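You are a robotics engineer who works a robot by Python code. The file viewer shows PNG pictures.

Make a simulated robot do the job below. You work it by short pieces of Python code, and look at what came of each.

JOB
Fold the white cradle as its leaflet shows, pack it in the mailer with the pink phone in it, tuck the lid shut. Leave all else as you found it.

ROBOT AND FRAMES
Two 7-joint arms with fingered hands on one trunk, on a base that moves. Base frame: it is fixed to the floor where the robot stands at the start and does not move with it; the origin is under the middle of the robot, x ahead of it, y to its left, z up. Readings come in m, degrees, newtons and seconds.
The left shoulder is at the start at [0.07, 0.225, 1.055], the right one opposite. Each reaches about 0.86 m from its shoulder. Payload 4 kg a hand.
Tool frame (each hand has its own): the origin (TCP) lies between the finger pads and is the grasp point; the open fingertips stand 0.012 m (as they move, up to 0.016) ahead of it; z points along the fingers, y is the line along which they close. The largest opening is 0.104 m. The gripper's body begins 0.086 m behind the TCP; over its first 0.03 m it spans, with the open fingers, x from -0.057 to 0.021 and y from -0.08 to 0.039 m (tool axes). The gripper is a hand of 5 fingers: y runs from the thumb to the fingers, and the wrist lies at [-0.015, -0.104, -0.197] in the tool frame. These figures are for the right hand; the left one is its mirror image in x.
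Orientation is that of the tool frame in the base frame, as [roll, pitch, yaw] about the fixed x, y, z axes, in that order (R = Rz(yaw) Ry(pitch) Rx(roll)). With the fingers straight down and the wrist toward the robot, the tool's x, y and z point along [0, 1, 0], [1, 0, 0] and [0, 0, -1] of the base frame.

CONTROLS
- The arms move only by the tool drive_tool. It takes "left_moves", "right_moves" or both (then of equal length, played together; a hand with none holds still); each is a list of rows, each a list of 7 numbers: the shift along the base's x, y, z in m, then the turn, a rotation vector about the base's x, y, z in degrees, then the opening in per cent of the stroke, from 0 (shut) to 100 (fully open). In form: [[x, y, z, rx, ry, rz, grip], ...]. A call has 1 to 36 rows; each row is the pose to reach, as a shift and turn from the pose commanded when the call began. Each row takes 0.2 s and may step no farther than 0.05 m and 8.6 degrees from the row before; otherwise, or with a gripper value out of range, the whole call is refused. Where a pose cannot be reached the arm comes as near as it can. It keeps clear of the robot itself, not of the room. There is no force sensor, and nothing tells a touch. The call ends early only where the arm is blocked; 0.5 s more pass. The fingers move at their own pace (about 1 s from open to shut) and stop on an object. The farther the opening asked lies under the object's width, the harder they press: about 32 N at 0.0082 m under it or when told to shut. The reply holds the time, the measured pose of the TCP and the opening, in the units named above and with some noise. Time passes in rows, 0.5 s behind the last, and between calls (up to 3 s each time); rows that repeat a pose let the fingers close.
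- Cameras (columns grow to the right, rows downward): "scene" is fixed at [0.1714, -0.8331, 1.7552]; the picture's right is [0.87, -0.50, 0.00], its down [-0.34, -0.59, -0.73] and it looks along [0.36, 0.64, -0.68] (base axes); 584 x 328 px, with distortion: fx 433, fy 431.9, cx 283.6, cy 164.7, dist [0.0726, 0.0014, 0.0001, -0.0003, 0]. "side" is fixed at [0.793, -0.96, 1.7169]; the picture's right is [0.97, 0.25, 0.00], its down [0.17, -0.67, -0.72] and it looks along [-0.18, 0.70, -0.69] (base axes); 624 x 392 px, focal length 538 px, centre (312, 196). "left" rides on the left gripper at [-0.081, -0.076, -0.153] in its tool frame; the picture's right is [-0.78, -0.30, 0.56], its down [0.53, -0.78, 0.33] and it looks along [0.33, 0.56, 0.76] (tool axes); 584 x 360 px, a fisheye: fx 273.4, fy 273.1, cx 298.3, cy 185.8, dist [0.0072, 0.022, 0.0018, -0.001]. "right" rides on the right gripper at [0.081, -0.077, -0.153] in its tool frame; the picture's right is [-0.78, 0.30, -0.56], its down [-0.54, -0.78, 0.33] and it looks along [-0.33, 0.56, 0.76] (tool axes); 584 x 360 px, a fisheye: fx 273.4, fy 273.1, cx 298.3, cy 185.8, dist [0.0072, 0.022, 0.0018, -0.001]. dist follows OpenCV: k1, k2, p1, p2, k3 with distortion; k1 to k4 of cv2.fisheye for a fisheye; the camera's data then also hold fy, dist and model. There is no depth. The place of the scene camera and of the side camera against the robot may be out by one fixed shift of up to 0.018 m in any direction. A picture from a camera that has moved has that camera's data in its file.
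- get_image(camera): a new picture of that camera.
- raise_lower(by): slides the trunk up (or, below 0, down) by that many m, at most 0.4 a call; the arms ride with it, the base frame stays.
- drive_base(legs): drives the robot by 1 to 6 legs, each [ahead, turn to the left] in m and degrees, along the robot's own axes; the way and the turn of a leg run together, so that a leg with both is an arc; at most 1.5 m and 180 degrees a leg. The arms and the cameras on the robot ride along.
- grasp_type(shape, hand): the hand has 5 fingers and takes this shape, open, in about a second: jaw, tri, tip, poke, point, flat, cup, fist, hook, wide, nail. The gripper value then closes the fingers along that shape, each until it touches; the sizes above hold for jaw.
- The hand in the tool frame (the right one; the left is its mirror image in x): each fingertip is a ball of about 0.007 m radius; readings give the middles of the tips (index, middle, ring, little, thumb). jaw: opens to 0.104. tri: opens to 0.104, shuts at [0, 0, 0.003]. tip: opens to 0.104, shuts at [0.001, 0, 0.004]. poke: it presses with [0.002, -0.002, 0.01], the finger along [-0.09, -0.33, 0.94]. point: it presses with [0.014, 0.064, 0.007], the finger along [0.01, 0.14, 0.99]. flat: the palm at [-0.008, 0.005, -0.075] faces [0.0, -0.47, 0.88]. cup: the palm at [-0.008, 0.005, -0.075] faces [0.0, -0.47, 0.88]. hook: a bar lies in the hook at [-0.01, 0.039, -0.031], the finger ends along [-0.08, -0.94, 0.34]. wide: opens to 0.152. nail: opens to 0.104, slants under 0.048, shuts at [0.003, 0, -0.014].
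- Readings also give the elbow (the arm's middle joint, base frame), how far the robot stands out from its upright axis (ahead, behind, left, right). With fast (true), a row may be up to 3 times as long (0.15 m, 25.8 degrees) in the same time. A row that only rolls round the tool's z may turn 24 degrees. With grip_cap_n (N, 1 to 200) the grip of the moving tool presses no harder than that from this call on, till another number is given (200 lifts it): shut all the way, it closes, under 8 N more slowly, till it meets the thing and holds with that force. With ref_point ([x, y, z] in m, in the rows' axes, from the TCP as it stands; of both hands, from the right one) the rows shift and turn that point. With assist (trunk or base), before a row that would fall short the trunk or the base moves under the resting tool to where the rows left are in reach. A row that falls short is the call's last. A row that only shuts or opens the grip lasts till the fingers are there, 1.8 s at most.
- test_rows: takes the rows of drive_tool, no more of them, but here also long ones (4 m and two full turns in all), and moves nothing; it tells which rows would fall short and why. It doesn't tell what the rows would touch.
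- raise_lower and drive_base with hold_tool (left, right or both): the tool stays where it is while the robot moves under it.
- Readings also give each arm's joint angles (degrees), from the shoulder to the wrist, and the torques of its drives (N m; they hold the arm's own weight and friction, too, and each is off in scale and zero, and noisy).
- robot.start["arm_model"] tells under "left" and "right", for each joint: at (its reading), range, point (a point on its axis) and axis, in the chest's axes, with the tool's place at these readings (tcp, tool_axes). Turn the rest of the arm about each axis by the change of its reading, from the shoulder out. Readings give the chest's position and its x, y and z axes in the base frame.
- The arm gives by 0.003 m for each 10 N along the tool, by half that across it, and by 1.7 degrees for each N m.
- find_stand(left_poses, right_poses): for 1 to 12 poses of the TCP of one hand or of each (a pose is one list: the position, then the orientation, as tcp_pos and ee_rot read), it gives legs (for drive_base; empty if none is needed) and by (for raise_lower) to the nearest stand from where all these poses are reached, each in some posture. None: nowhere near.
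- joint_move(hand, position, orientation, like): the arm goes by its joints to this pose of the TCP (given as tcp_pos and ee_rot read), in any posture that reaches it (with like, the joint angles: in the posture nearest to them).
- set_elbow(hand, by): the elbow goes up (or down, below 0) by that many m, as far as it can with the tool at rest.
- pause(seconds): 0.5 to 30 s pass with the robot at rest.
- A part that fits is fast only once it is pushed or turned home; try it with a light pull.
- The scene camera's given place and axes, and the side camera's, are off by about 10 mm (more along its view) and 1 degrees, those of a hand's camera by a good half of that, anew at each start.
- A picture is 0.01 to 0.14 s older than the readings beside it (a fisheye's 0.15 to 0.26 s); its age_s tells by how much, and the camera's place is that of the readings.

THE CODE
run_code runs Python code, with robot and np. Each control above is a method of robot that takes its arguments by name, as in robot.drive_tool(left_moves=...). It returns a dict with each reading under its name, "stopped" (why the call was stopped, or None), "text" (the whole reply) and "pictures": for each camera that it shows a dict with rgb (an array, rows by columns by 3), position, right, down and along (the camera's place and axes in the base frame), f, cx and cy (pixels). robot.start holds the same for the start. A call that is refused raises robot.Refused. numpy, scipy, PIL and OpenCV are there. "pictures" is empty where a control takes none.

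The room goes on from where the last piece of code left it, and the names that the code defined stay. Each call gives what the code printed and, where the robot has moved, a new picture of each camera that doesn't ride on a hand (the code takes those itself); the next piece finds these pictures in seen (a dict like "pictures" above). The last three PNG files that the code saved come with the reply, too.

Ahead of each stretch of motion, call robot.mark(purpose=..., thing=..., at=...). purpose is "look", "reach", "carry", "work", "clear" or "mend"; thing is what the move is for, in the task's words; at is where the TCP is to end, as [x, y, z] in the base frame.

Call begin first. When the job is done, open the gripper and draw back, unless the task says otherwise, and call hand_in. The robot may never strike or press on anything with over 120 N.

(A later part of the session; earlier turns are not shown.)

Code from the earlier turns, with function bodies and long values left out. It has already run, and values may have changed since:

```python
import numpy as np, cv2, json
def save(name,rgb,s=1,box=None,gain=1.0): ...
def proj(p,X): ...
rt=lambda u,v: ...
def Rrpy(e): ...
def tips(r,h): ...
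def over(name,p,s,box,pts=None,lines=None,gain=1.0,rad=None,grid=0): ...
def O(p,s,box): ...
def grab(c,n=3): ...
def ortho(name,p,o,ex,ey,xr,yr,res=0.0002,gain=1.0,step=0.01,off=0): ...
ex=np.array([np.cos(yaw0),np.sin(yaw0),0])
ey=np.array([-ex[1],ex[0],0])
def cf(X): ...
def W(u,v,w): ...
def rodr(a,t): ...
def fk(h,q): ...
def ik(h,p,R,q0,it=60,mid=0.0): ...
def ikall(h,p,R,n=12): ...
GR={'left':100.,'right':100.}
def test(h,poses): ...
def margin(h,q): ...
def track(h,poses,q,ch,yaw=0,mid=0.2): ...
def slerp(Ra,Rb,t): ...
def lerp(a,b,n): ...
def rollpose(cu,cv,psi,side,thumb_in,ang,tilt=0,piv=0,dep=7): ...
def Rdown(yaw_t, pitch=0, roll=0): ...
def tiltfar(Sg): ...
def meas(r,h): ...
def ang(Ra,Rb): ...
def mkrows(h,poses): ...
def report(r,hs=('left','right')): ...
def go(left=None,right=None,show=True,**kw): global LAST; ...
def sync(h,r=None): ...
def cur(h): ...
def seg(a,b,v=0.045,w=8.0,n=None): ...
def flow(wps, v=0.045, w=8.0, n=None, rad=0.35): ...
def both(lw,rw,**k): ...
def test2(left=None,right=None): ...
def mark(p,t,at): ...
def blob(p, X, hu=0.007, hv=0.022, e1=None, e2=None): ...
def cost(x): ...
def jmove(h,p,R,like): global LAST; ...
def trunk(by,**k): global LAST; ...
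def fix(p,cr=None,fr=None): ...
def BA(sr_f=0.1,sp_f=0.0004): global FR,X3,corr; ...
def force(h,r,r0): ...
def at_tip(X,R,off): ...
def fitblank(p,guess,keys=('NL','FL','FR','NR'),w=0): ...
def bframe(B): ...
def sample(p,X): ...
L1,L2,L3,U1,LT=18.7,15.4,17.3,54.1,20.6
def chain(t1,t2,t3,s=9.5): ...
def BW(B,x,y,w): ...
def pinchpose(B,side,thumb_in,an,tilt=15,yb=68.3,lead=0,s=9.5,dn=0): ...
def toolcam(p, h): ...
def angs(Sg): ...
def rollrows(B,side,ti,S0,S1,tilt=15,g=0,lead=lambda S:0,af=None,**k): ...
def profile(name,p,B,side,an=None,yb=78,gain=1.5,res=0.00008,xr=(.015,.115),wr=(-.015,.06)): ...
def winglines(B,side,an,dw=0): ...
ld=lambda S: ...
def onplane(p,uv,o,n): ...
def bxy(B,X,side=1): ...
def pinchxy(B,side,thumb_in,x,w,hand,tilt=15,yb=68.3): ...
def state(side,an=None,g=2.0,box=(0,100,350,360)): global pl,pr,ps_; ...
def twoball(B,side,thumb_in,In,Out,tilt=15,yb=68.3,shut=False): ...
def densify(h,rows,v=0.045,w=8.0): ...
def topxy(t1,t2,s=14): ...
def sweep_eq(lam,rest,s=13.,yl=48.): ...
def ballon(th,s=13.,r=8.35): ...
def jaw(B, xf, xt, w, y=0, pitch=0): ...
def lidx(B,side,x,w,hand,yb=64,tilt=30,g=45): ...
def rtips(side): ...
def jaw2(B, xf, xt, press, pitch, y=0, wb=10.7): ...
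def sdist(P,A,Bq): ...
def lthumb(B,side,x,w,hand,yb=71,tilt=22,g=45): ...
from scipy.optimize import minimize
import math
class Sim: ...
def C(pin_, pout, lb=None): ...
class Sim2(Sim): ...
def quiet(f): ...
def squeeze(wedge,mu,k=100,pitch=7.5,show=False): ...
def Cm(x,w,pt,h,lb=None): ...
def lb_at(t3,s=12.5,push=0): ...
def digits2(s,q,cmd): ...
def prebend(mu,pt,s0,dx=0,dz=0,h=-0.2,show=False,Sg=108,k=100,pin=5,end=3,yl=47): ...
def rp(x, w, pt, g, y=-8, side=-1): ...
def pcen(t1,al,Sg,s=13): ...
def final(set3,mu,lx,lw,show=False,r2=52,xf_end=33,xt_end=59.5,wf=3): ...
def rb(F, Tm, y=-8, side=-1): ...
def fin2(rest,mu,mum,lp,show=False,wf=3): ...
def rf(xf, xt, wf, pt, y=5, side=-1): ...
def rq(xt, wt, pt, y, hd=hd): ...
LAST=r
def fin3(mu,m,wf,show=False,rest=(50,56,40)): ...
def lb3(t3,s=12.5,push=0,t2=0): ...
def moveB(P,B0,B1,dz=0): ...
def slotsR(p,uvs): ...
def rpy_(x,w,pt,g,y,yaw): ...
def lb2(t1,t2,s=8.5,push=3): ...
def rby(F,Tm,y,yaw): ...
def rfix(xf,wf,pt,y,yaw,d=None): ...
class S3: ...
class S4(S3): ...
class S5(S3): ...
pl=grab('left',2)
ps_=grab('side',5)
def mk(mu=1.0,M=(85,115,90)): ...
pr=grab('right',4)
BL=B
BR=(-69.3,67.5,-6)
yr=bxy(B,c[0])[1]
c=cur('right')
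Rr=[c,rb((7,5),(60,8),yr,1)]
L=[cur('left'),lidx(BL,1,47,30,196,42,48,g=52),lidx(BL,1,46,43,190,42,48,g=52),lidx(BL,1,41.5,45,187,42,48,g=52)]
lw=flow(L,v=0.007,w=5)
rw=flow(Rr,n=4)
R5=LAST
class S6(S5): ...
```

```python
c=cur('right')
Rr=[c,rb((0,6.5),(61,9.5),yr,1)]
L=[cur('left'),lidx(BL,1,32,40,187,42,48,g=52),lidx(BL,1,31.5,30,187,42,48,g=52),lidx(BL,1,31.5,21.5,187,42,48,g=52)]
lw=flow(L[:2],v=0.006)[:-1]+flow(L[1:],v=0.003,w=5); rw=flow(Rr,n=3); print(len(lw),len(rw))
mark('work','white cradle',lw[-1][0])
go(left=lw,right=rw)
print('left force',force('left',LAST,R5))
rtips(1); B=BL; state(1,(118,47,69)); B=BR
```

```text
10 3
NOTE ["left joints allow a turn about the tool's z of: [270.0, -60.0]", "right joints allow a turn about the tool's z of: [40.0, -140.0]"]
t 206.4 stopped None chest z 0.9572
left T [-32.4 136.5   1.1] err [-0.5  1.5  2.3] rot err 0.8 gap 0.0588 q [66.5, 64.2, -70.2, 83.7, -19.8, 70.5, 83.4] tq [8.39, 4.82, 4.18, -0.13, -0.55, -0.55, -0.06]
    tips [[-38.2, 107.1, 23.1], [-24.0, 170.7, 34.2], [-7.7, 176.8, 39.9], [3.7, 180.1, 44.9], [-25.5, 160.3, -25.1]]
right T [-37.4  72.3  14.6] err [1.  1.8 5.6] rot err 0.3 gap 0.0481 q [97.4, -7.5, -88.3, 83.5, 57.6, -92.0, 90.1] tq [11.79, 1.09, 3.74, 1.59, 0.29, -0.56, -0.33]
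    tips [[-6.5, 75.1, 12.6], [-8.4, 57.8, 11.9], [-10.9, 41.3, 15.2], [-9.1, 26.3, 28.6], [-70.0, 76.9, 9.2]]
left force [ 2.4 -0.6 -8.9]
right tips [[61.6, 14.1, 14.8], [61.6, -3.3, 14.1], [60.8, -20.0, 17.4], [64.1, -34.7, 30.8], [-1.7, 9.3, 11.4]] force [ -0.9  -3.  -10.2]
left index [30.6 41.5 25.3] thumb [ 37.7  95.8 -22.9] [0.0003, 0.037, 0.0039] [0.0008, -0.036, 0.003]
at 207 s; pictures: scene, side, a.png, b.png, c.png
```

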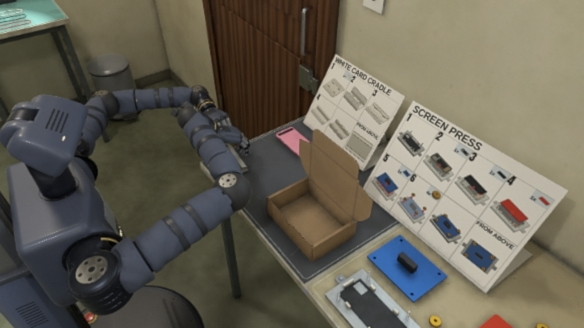

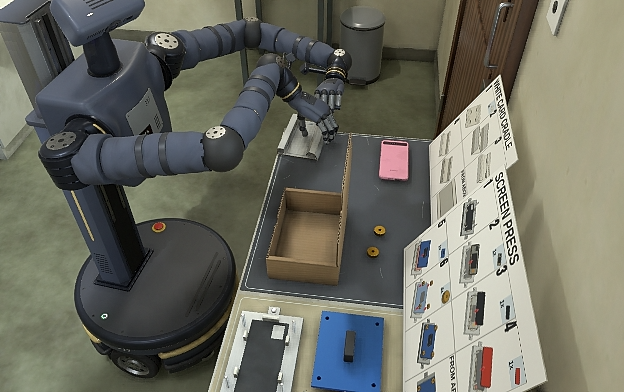

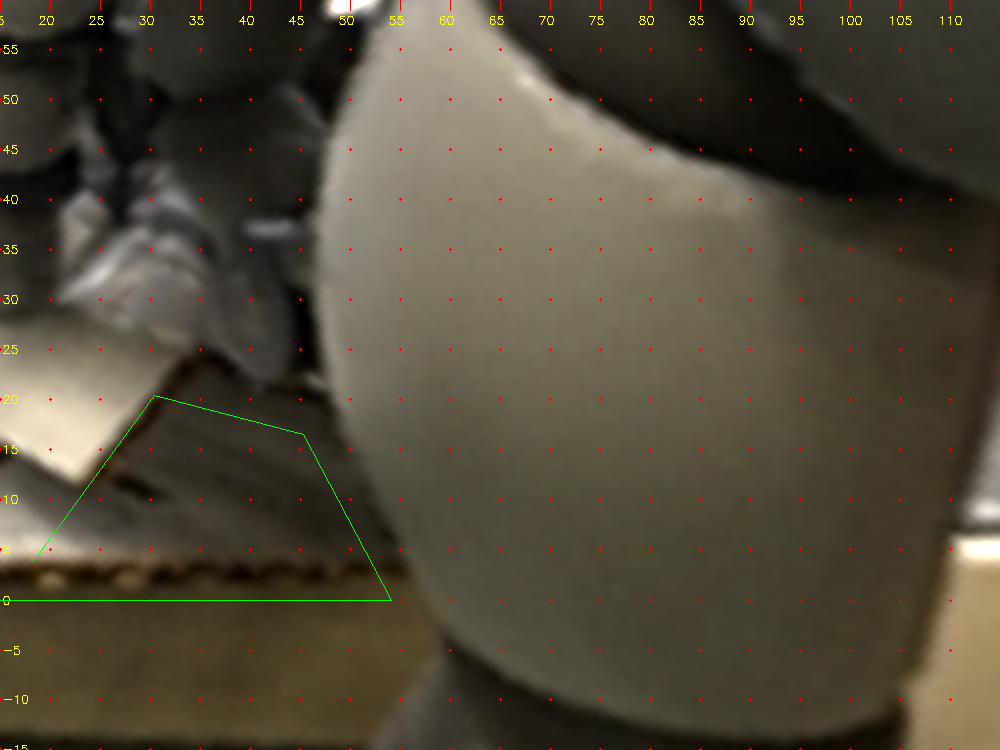

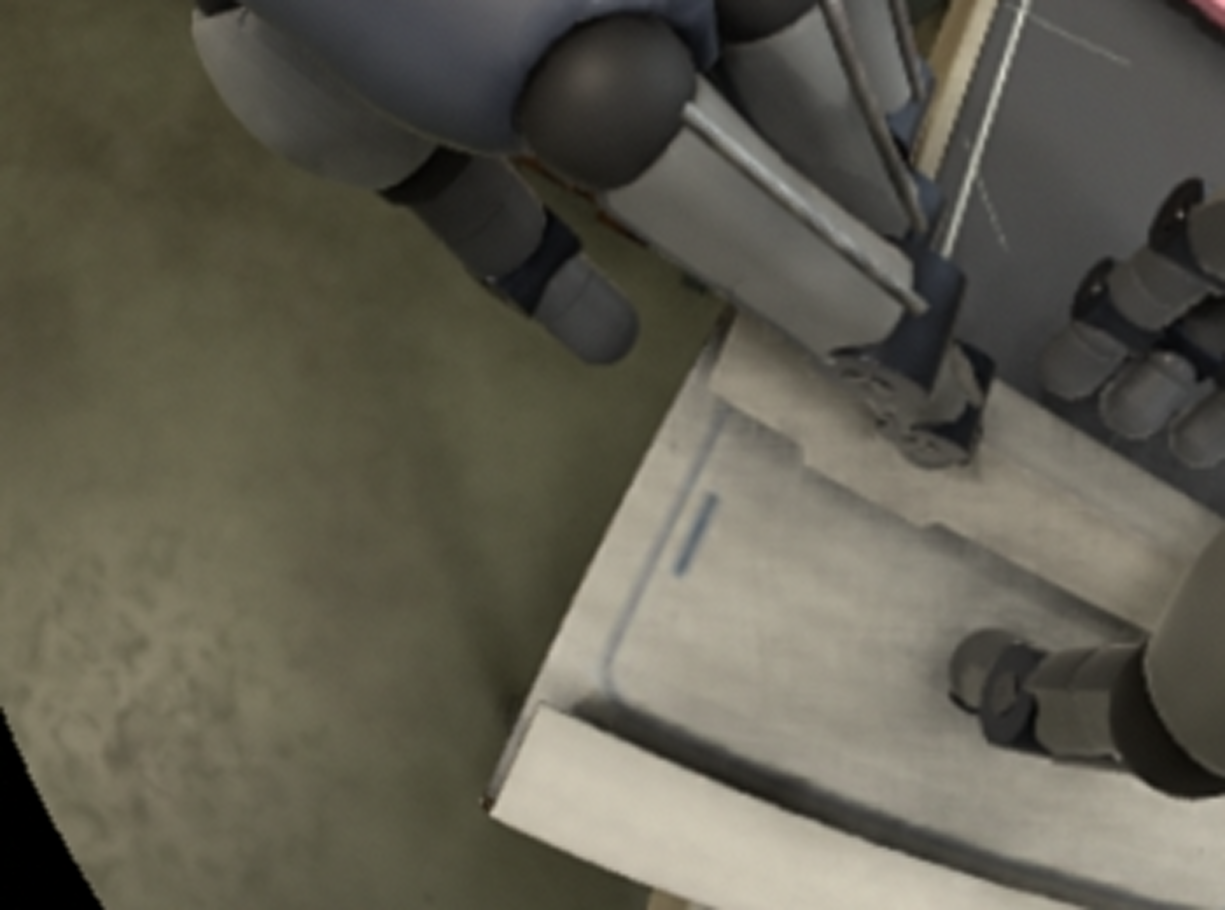

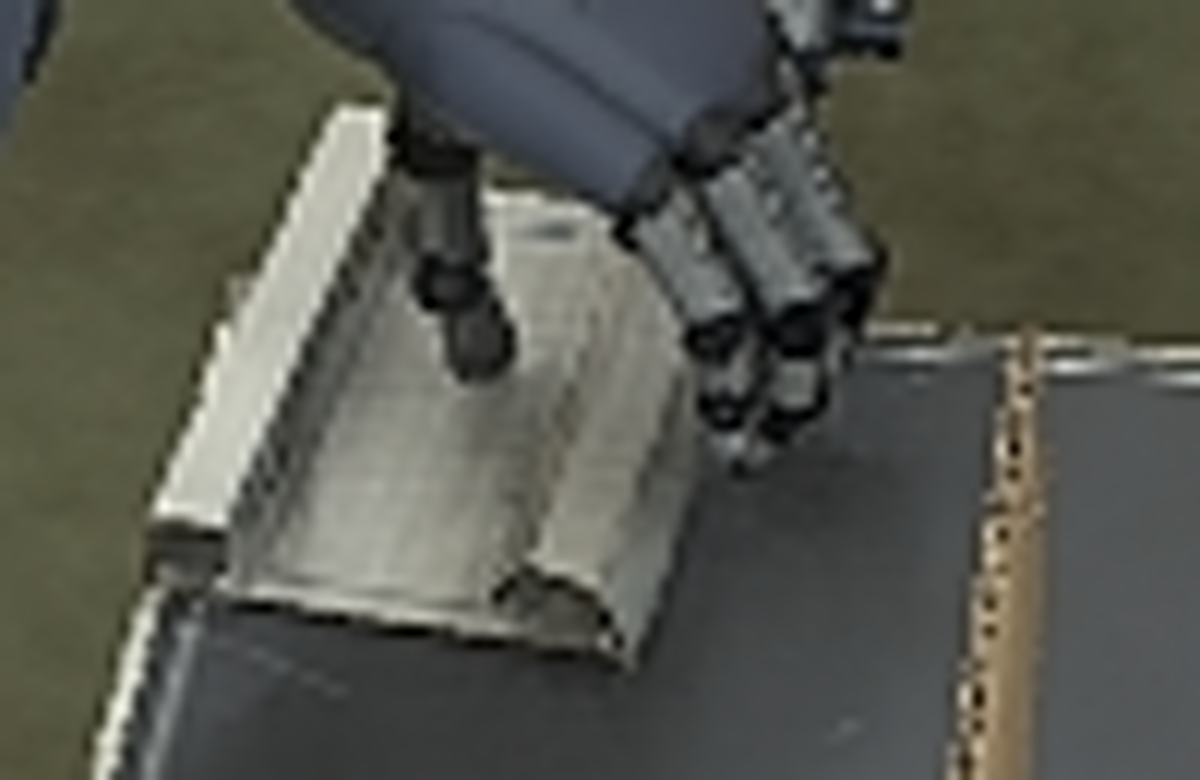

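```python
c=cur('right')
Rr=[c,rb((12,10),(61,12),yr,1),rb((24,10.5),(60.5,12.5),yr,1)]
L=[cur('left'),lidx(BL,1,32,19.5,187,42,48,g=52),lidx(BL,1,35.5,19,186,42,48,g=52)]
rw=flow(Rr[:2],n=3)+flow(Rr[1:],n=6); lw=flow(L[:2],n=4)+flow(L[1:],n=5)
print([round(float(x[2]),1) for x in rw])
mark('work','white cradle',rw[-1][0])
go(left=lw,right=rw,grip_cap_n=20)
print('left force',force('left',LAST,R5))
rtips(1); B=BL; state(1,(90,90,90)); B=BR
```

```text
[41.4, 35.6, 32.7, 31.5, 29.1, 26.7, 24.3, 21.9, 20.7]
NOTE ["left joints allow a turn about the tool's z of: [280.0, -60.0]", "right joints allow a turn about the tool's z of: [40.0, -140.0]"]
t 208.9 stopped None chest z 0.9572
left T [-30.3 134.4   3.5] err [-2.1 -0.1  7.3] rot err 1.4 gap 0.0575 q [66.7, 63.3, -70.2, 82.4, -19.5, 71.2, 83.9] tq [6.77, 6.14, 2.5, -1.59, -2.07, -1.11, -0.2]
    tips [[-35.7, 106.0, 25.6], [-21.5, 168.9, 36.3], [-5.0, 175.0, 41.6], [6.4, 178.3, 46.5], [-23.8, 158.1, -23.0]]
right T [-26.8  71.6  13.5] err [0.  2.3 1. ] rot err 0.3 gap 0.0216 q [97.1, -7.4, -88.7, 82.1, 56.8, -90.8, 88.6] tq [15.71, 2.69, 6.59, -0.09, -0.81, -0.15, -0.06]
    tips [[-9.8, 76.0, 11.0], [-10.7, 57.8, 11.2], [-13.4, 42.4, 14.5], [-15.9, 28.8, 26.8], [-40.4, 74.0, 11.3]]
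left force [  5.2   1.7 -14.7]
right tips [[58.3, 14.7, 13.2], [59.3, -3.5, 13.4], [58.2, -19.1, 16.7], [57.2, -32.9, 29.0], [28.1, 9.5, 13.5]] force [ 1.7 -1.7 -2.8]
left index [33.2 40.7 27.8] thumb [ 39.7  93.8 -20.8] [0.0003, 0.0362, 0.0035] [0.0008, -0.036, 0.003]
at 209 s; pictures: scene, side, a.png, b.png, c.png
```

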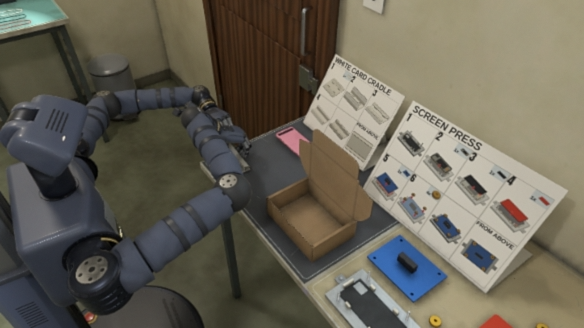

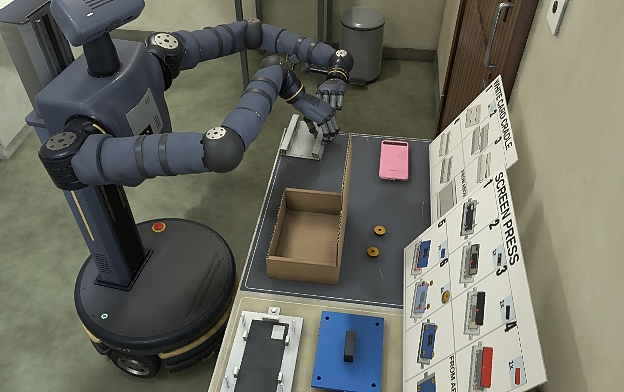

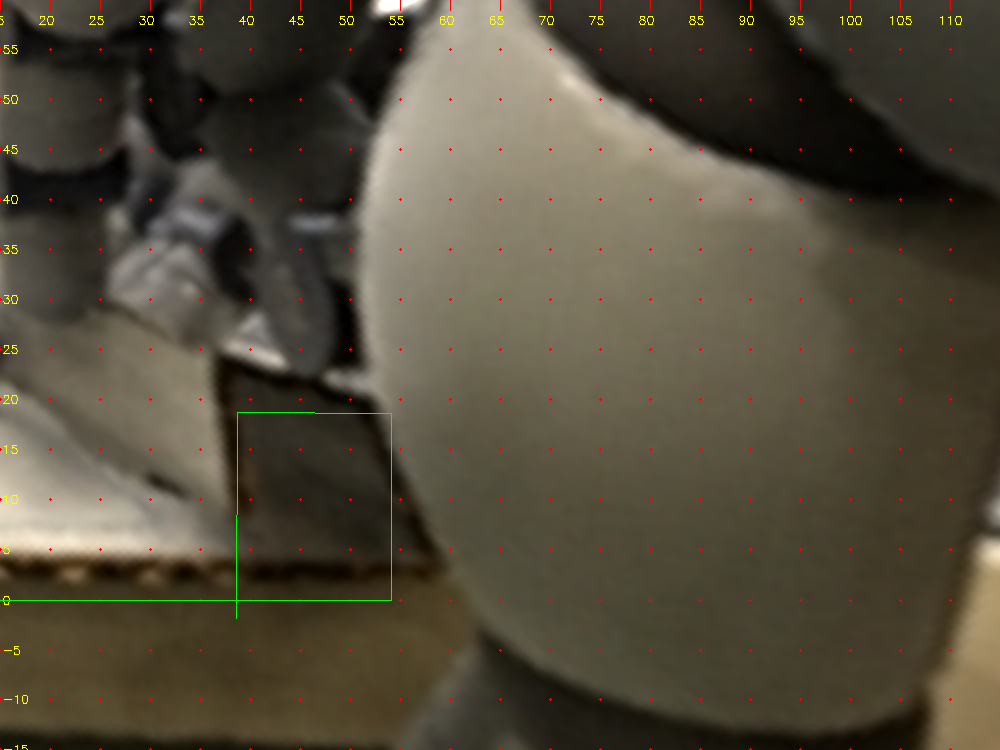

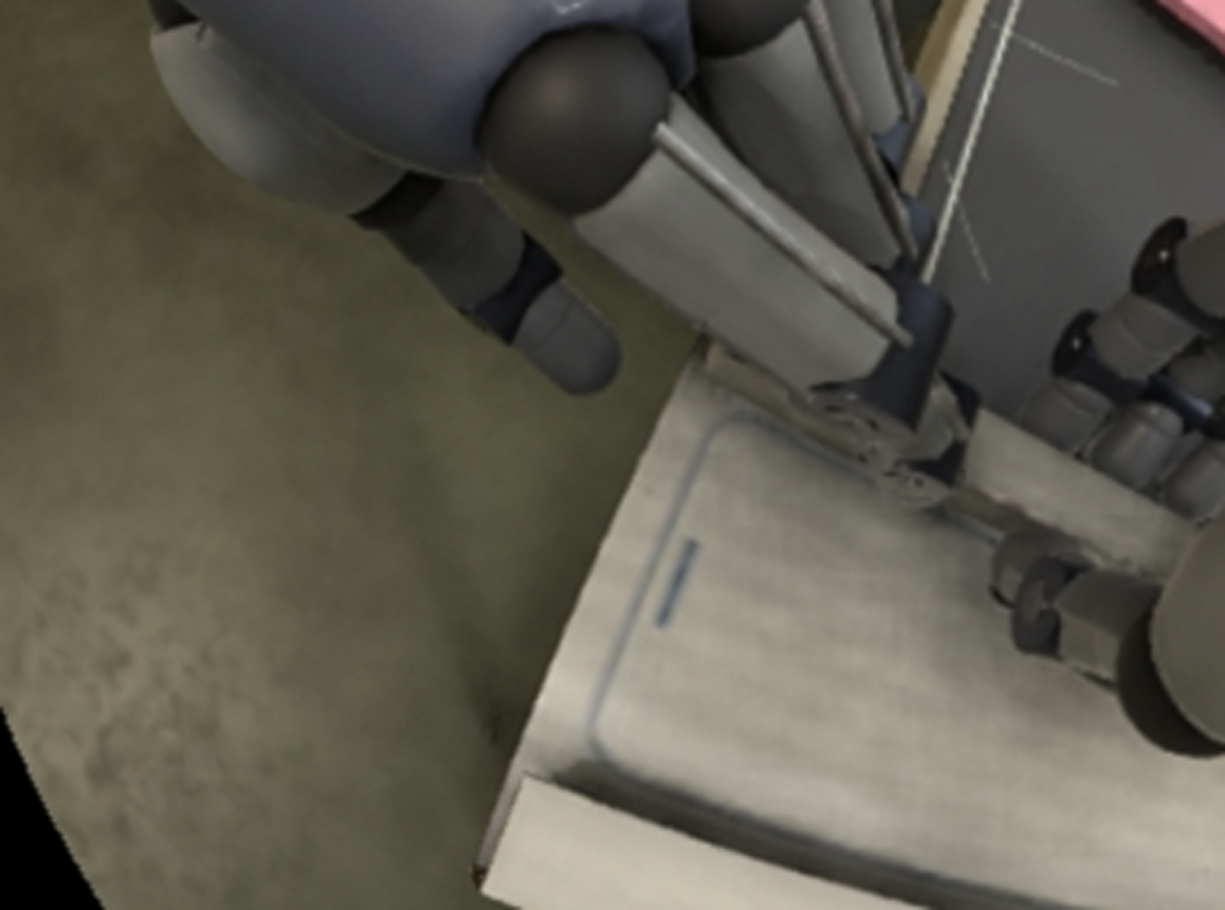

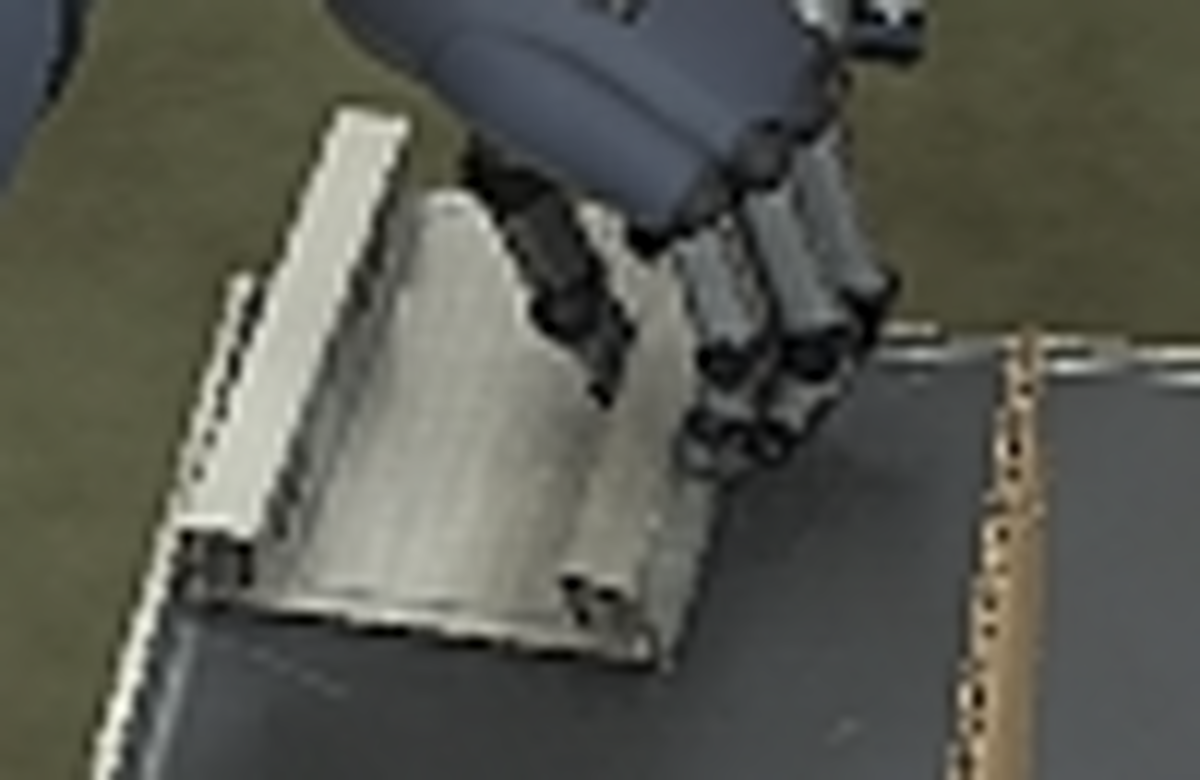

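```python
import inspect
print(BL,BR,B,yr)
B=BL; state(1,(110,55,112)); B=BR
```

```text
(-73, 69, -6) (-69.3, 67.5, -6) (-69.3, 67.5, -6) 6.2
left index [33.2 40.7 27.8] thumb [ 39.7  93.8 -20.8] [0.0003, 0.0362, 0.0035] [0.0008, -0.036, 0.003]
at 209 s; pictures: a.png, b.png, c.png
```

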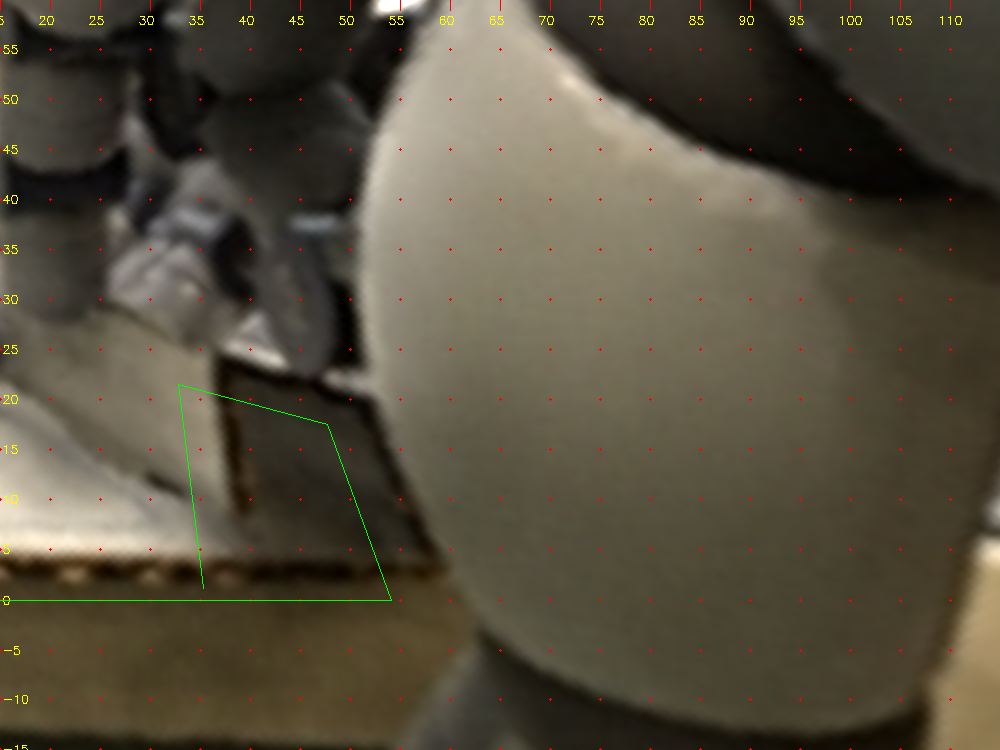

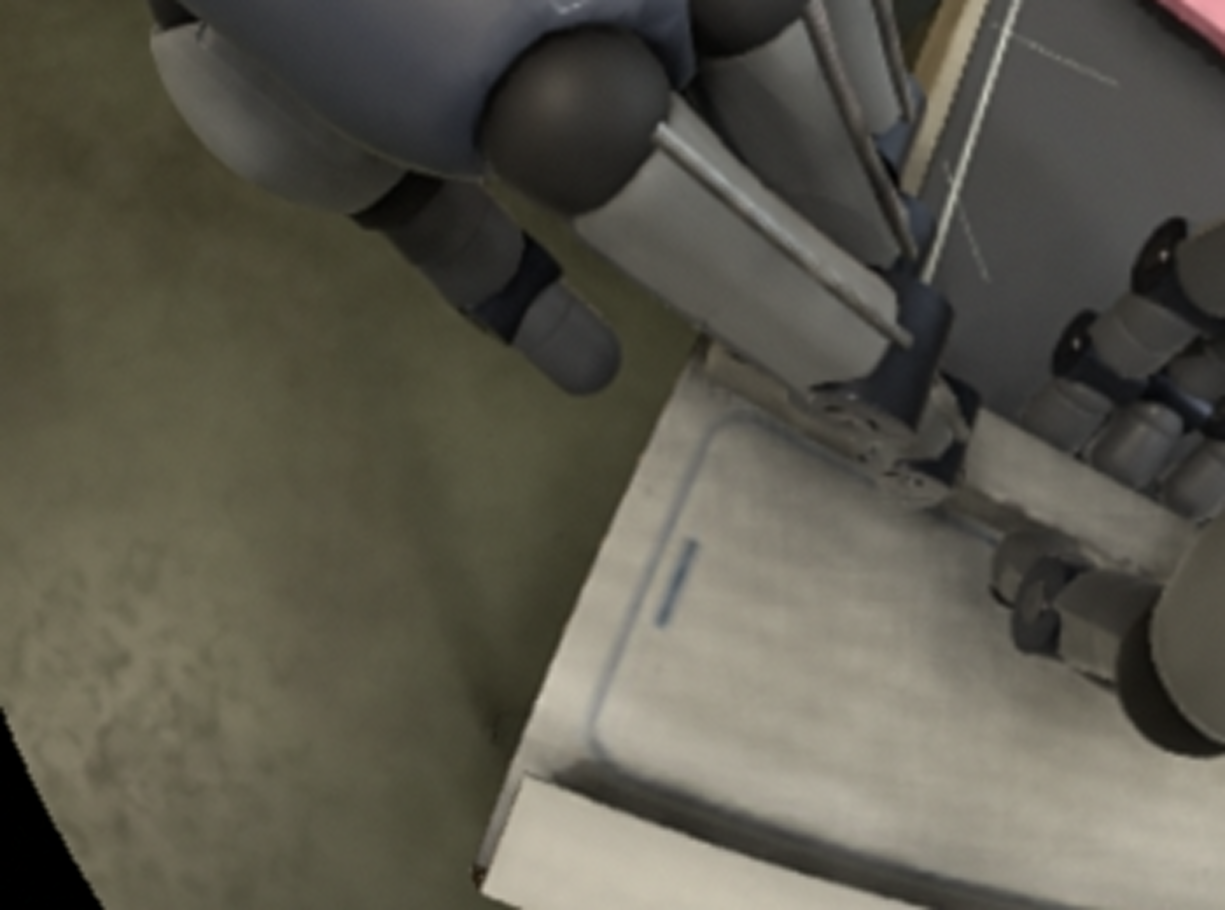

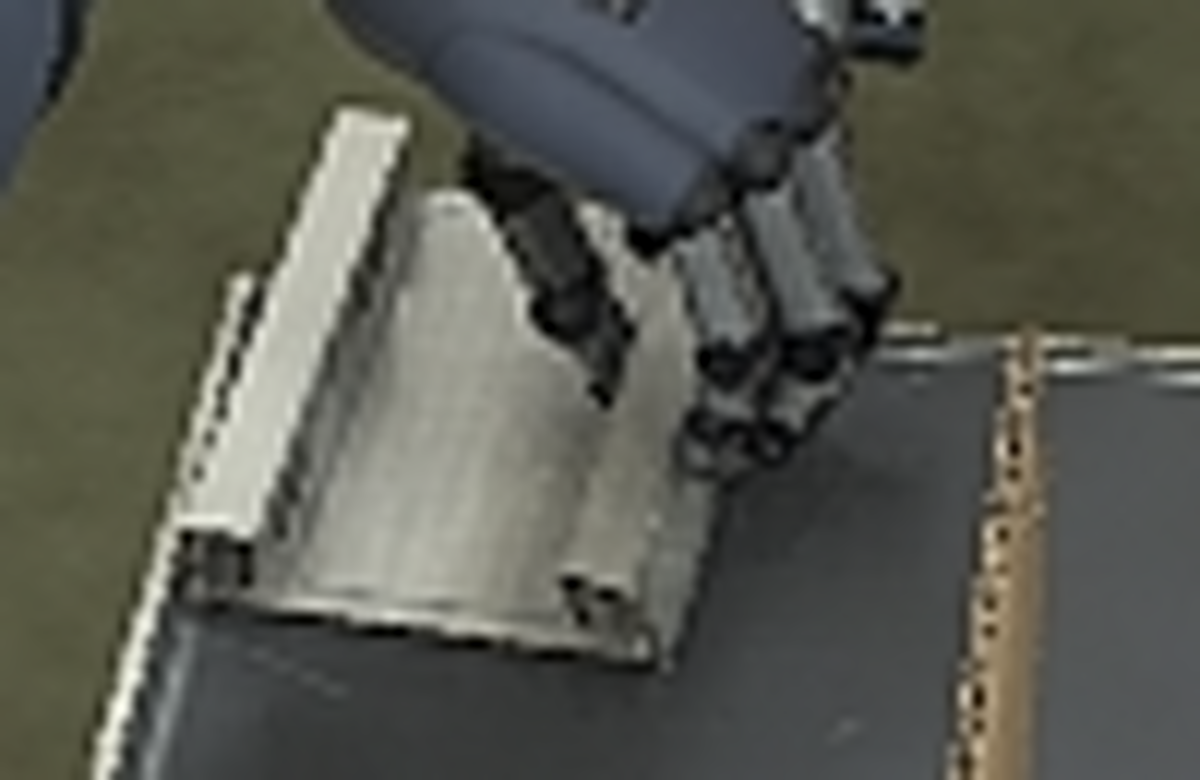

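```python
print(U1,L1,L2,LT)
ortho('a.png',fix(pr),W(0,0,-0.9),ex,ey,(-.14,.02),(-.02,.17),res=0.0002,gain=1.2)
ortho('b.png',fix(ps_),W(0,0,-0.9),ex,ey,(-.16,.04),(-.04,.17),res=0.0002)
save('c.png',pl['rgb'],2.2,None,1.6)
```

```text
54.1 18.7 15.4 20.6
at 209 s; pictures: a.png, b.png, c.png
```

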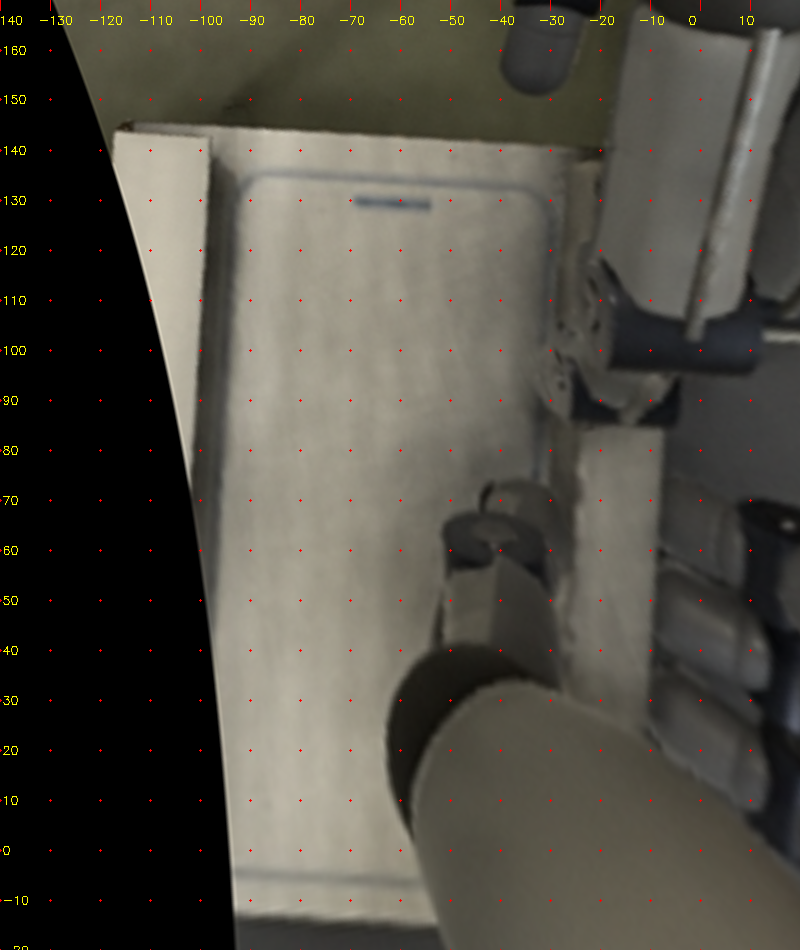

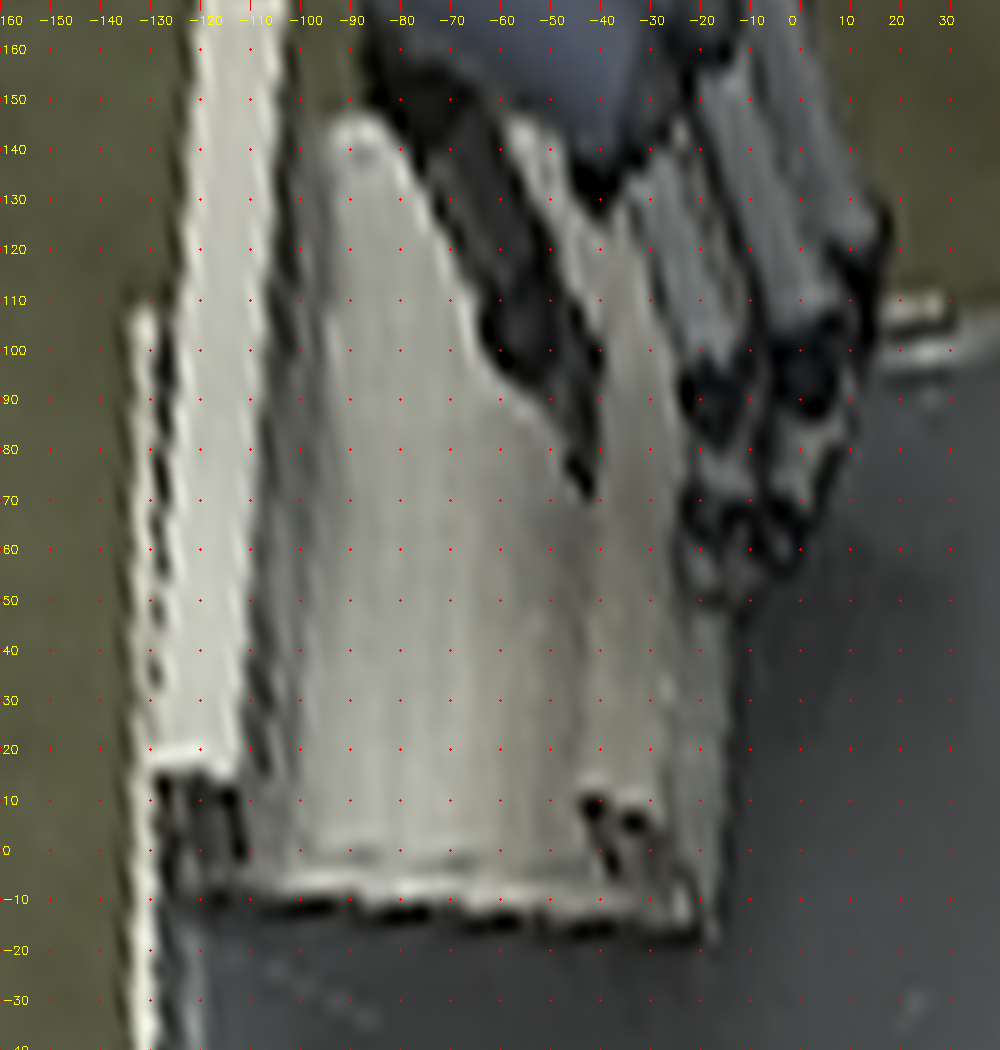

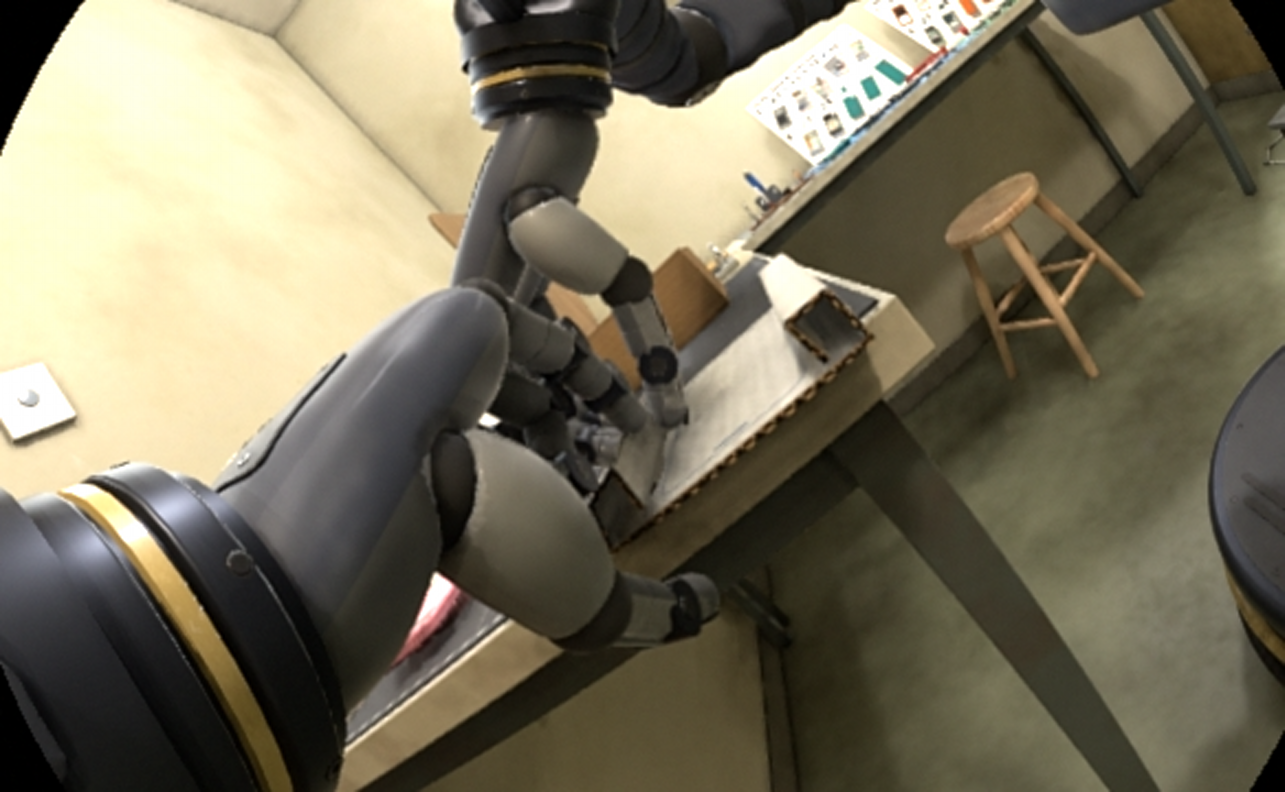

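```python
BLo,BRo=BL,BR
BL=(-69,66,-3.4); BR=(-65.3,64.5,-3.4); B=BR
rtips(1); T=tips(LAST,'left'); print('left idx',bxy(BL,T[0],1), force('left',LAST,R5))
for h,Bx in (('left',BL),('right',BR)):
    p,R,g=cur(h); print(h,'cmd tcp',bxy(Bx,p,1),g,'index',bxy(Bx,p+R@np.array([0,.0075+.00052*g,.0033]),1),'thumb',bxy(Bx,p+R@np.array([0,-.0075-.00052*g,.0033]),1))
profile('a.png',pl,BL,1,(110,55,112),gain=2,res=0.00012,xr=(-.07,.07),wr=(-.015,.05))
over('b.png',fix(pl),9,(240,170,340,270),None,gain=1.8)
ortho('c.png',fix(pr),BW(BR,0,0,-0.9),bframe(BR)[1],bframe(BR)[2],(.015,.075),(-.04,.085),res=0.00012,gain=1.5,step=.005)
```

```text
right tips [[54.7, 14.8, 13.2], [54.9, -3.5, 13.4], [53.1, -19.0, 16.7], [51.5, -32.7, 29.0], [24.3, 11.0, 13.5]] force [ 1.7 -1.7 -2.8]
left idx [30.8 41.9 27.8] [  5.2   1.7 -14.7]
left cmd tcp [36.6 70.9 -1.5] 52.0 index [33.2 43.1 19. ] thumb [ 40.4  94.2 -27. ]
right cmd tcp [38.1  7.  14.7] 20.725724473912003 index [56.6  6.2 12.4] thumb [20.1  7.9 10.4]
at 209 s; pictures: a.png, b.png, c.png
```

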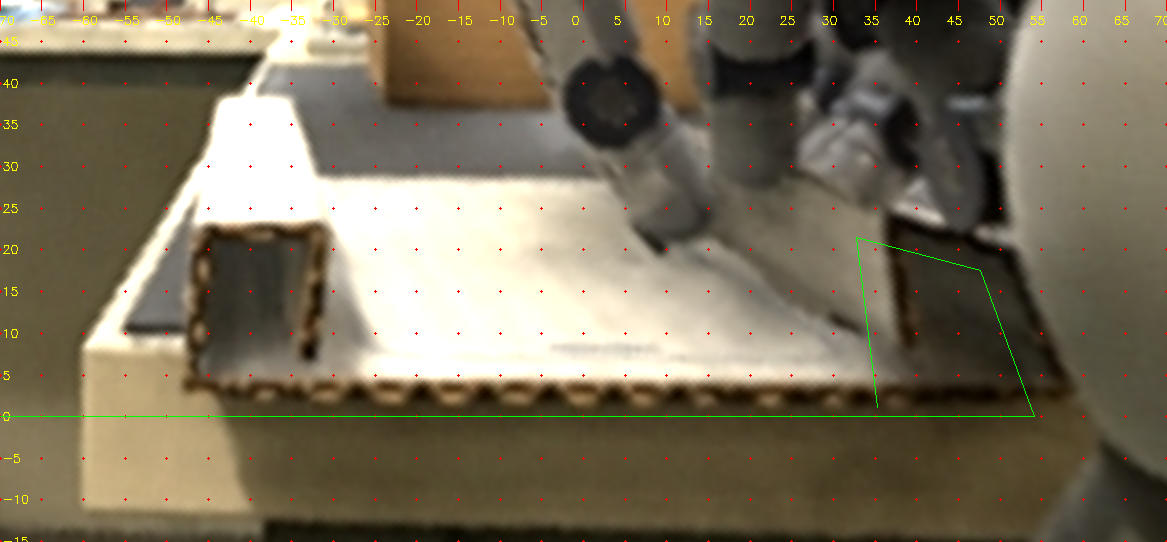

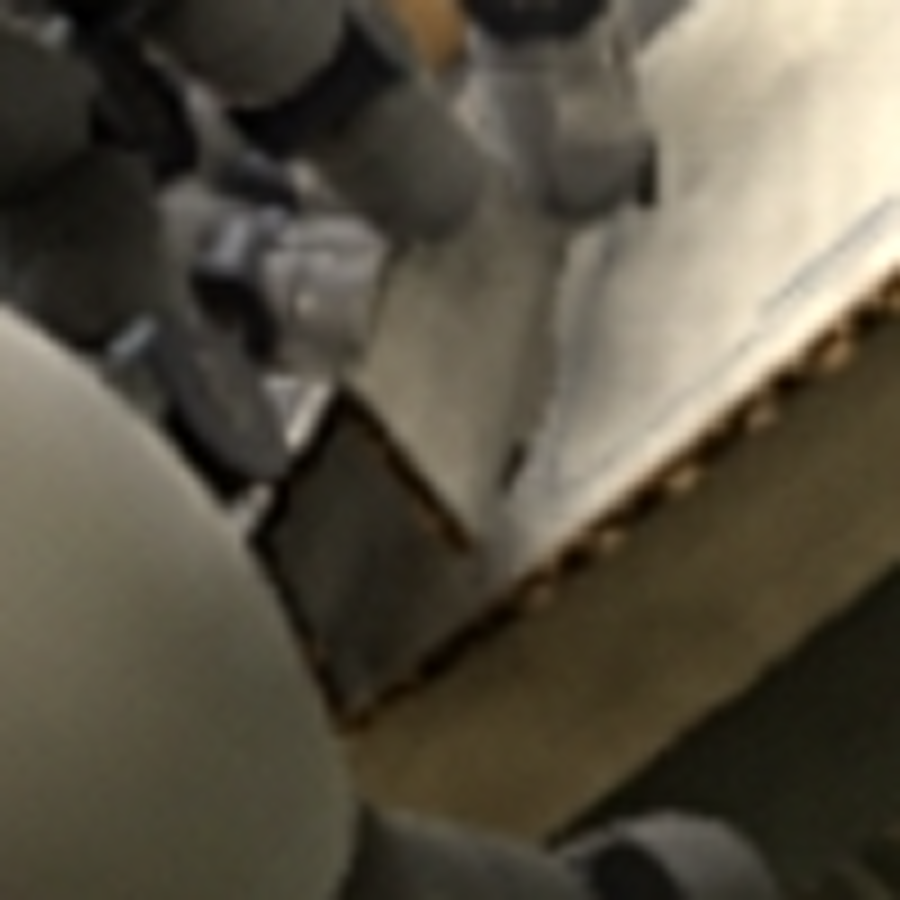

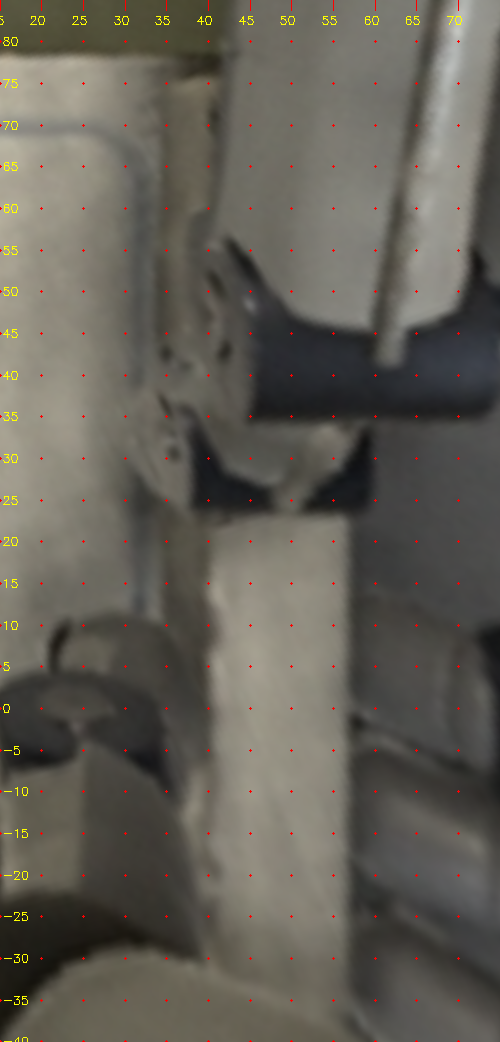

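```python
TL=tips(LAST,'left'); TR=tips(LAST,'right')
for t in TL: print('L',bxy(BL,t,1))
over('a.png',fix(pl),9,(240,160,350,270),list(TL)+list(TR),lines=winglines(BL,1,(110,55,112))+winglines(BL,-1,(90,90,90)),gain=1.8)
psc=grab('scene',3)
over('b.png',fix(psc),12,(160,60,260,130),None,gain=1.0)
print(proj(fix(psc),np.array([BW(BL,0,0,0)])))
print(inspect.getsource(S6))
```

```text
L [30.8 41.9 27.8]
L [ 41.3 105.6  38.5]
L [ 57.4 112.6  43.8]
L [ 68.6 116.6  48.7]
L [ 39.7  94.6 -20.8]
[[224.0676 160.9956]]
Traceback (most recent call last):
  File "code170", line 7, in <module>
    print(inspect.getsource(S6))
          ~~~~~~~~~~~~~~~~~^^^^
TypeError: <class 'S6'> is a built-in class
at 209 s; pictures: a.png, b.png
```

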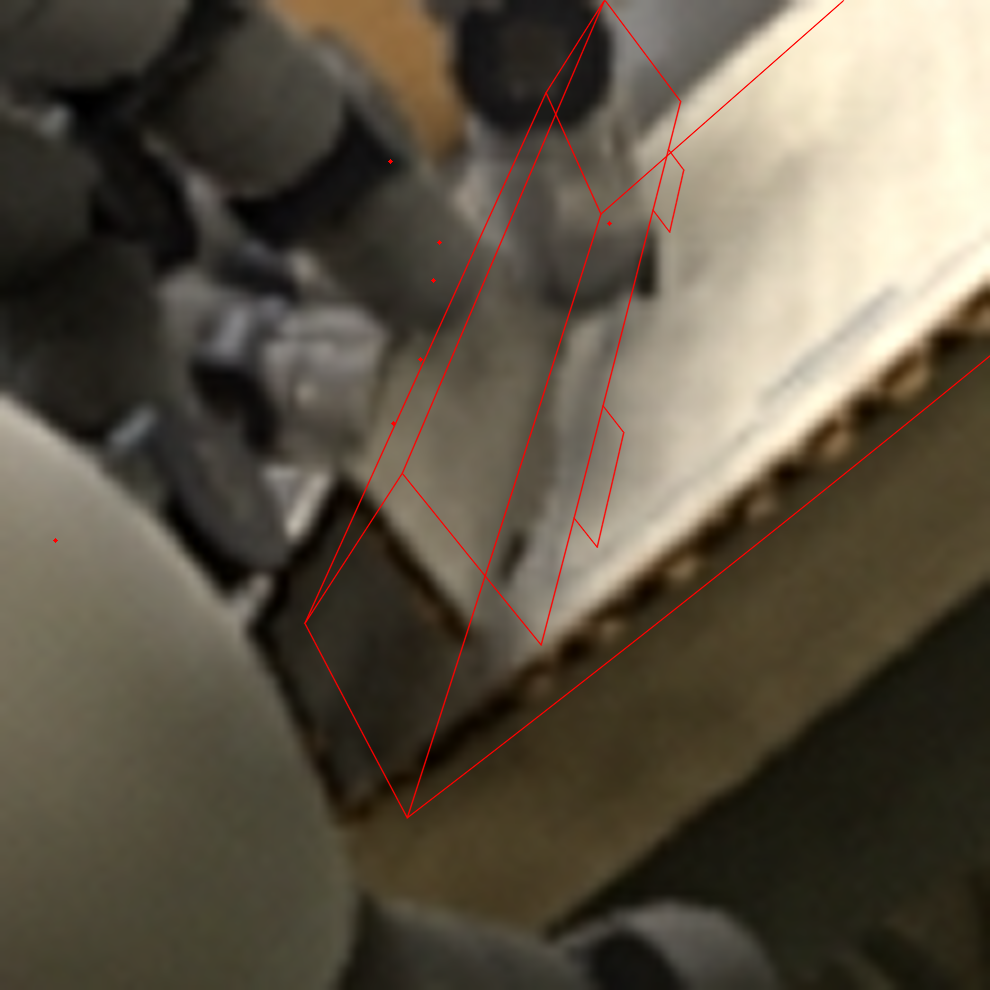

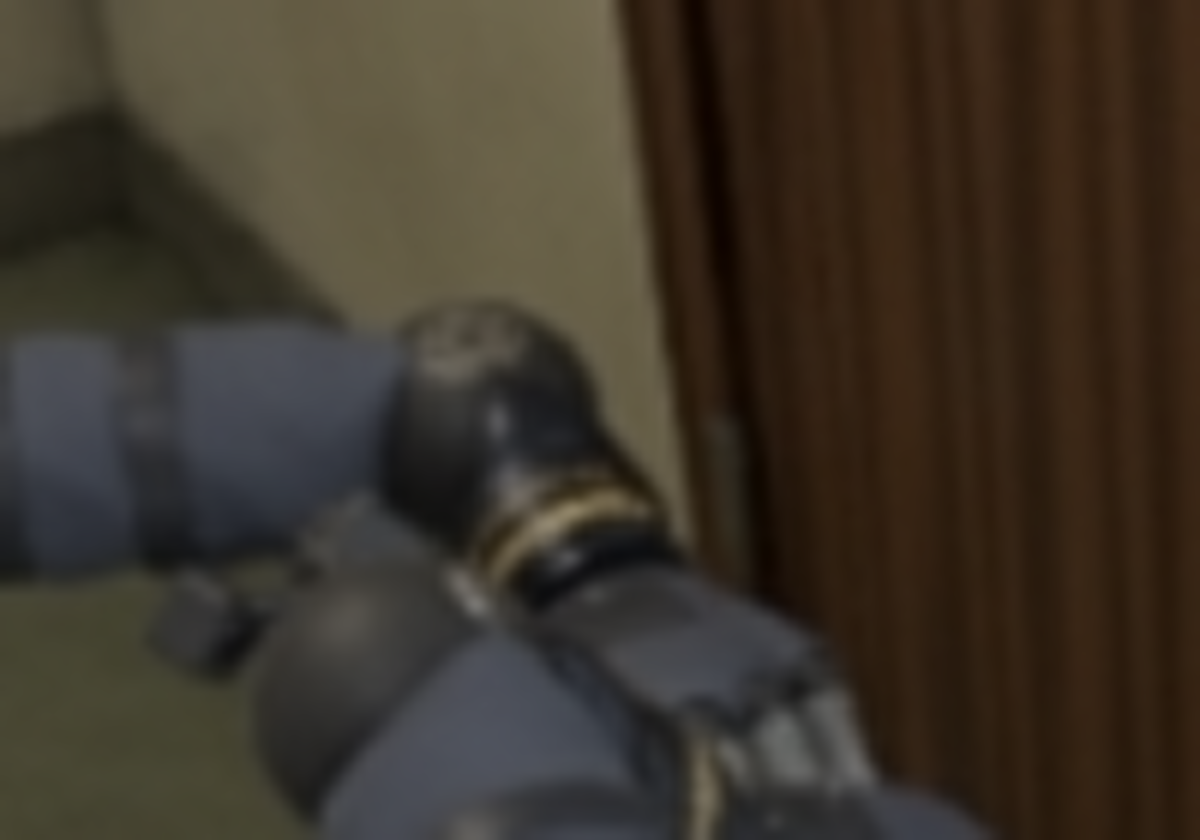

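```python
B=BR
pR=rb((26.3,10.8),(62.8,11.4),7,1); pR=(pR[0],pR[1],GR['right'])
pL=lidx(BL,1,39,20,186,43,48,g=52)
print(ang(cur('left')[1],pL[1]),ang(cur('right')[1],pR[1]))
mark('work','white cradle: right the far channel',pR[0])
L_,R_=both([cur('left'),pL],[cur('right'),pR],v=0.002)
go(left=L_,right=R_,grip_cap_n=20)
rtips(1); print('left idx',bxy(BL,tips(LAST,'left')[0],1), force('left',LAST,R5))
def look(an=None):
    global pl,pr,ps_
    pl=grab('left',2); pr=grab('right',2); ps_=grab('side',3)
    profile('a.png',pl,BL,1,an,gain=2,res=0.00012,xr=(-.06,.075),wr=(-.015,.05))
    ortho('b.png',fix(pr),W(0,0,-0.9),ex,ey,(-.13,.03),(-.02,.16),res=0.0002,gain=1.2); save('c.png',ps_['rgb'],12,(265,105,365,170))
look()
```

```text
2.600000000000001 3.402266837941929
NOTE ["left joints allow a turn about the tool's z of: [280.0, -60.0]", "right joints allow a turn about the tool's z of: [40.0, -130.0]"]
t 210.6 stopped None chest z 0.9567
left T [-28.2 135.2   1.2] err [-4.5  0.9  4. ] rot err 1.4 gap 0.0538 q [66.4, 64.0, -70.2, 83.5, -19.5, 68.9, 84.7] tq [7.61, 7.83, 3.3, -2.46, -1.69, -1.66, -0.24]
    tips [[-32.0, 109.0, 20.3], [-20.4, 169.9, 34.0], [-4.1, 176.5, 39.3], [7.2, 180.2, 44.1], [-22.9, 158.3, -24.7]]
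right T [-22.2  69.1  13.4] err [-1.7  0.2  1.3] rot err 0.2 gap 0.0201 q [96.6, -7.0, -87.6, 79.8, 58.7, -88.8, 83.7] tq [15.27, 2.95, 6.47, 0.59, -0.77, -0.02, -0.18]
    tips [[-3.7, 73.8, 9.3], [-4.3, 56.4, 9.5], [-5.1, 39.5, 14.0], [-4.5, 25.9, 25.4], [-41.6, 70.7, 10.4]]
right tips [[60.9, 13.0, 11.5], [61.4, -4.4, 11.7], [61.6, -21.3, 16.2], [63.0, -34.9, 27.6], [23.3, 7.6, 12.6]] force [ 1.2 -1.4 -3.3]
left idx [34.4 45.1 22.5] [  7.6   3.5 -12.5]
at 211 s; pictures: scene, side, a.png, b.png, c.png
```

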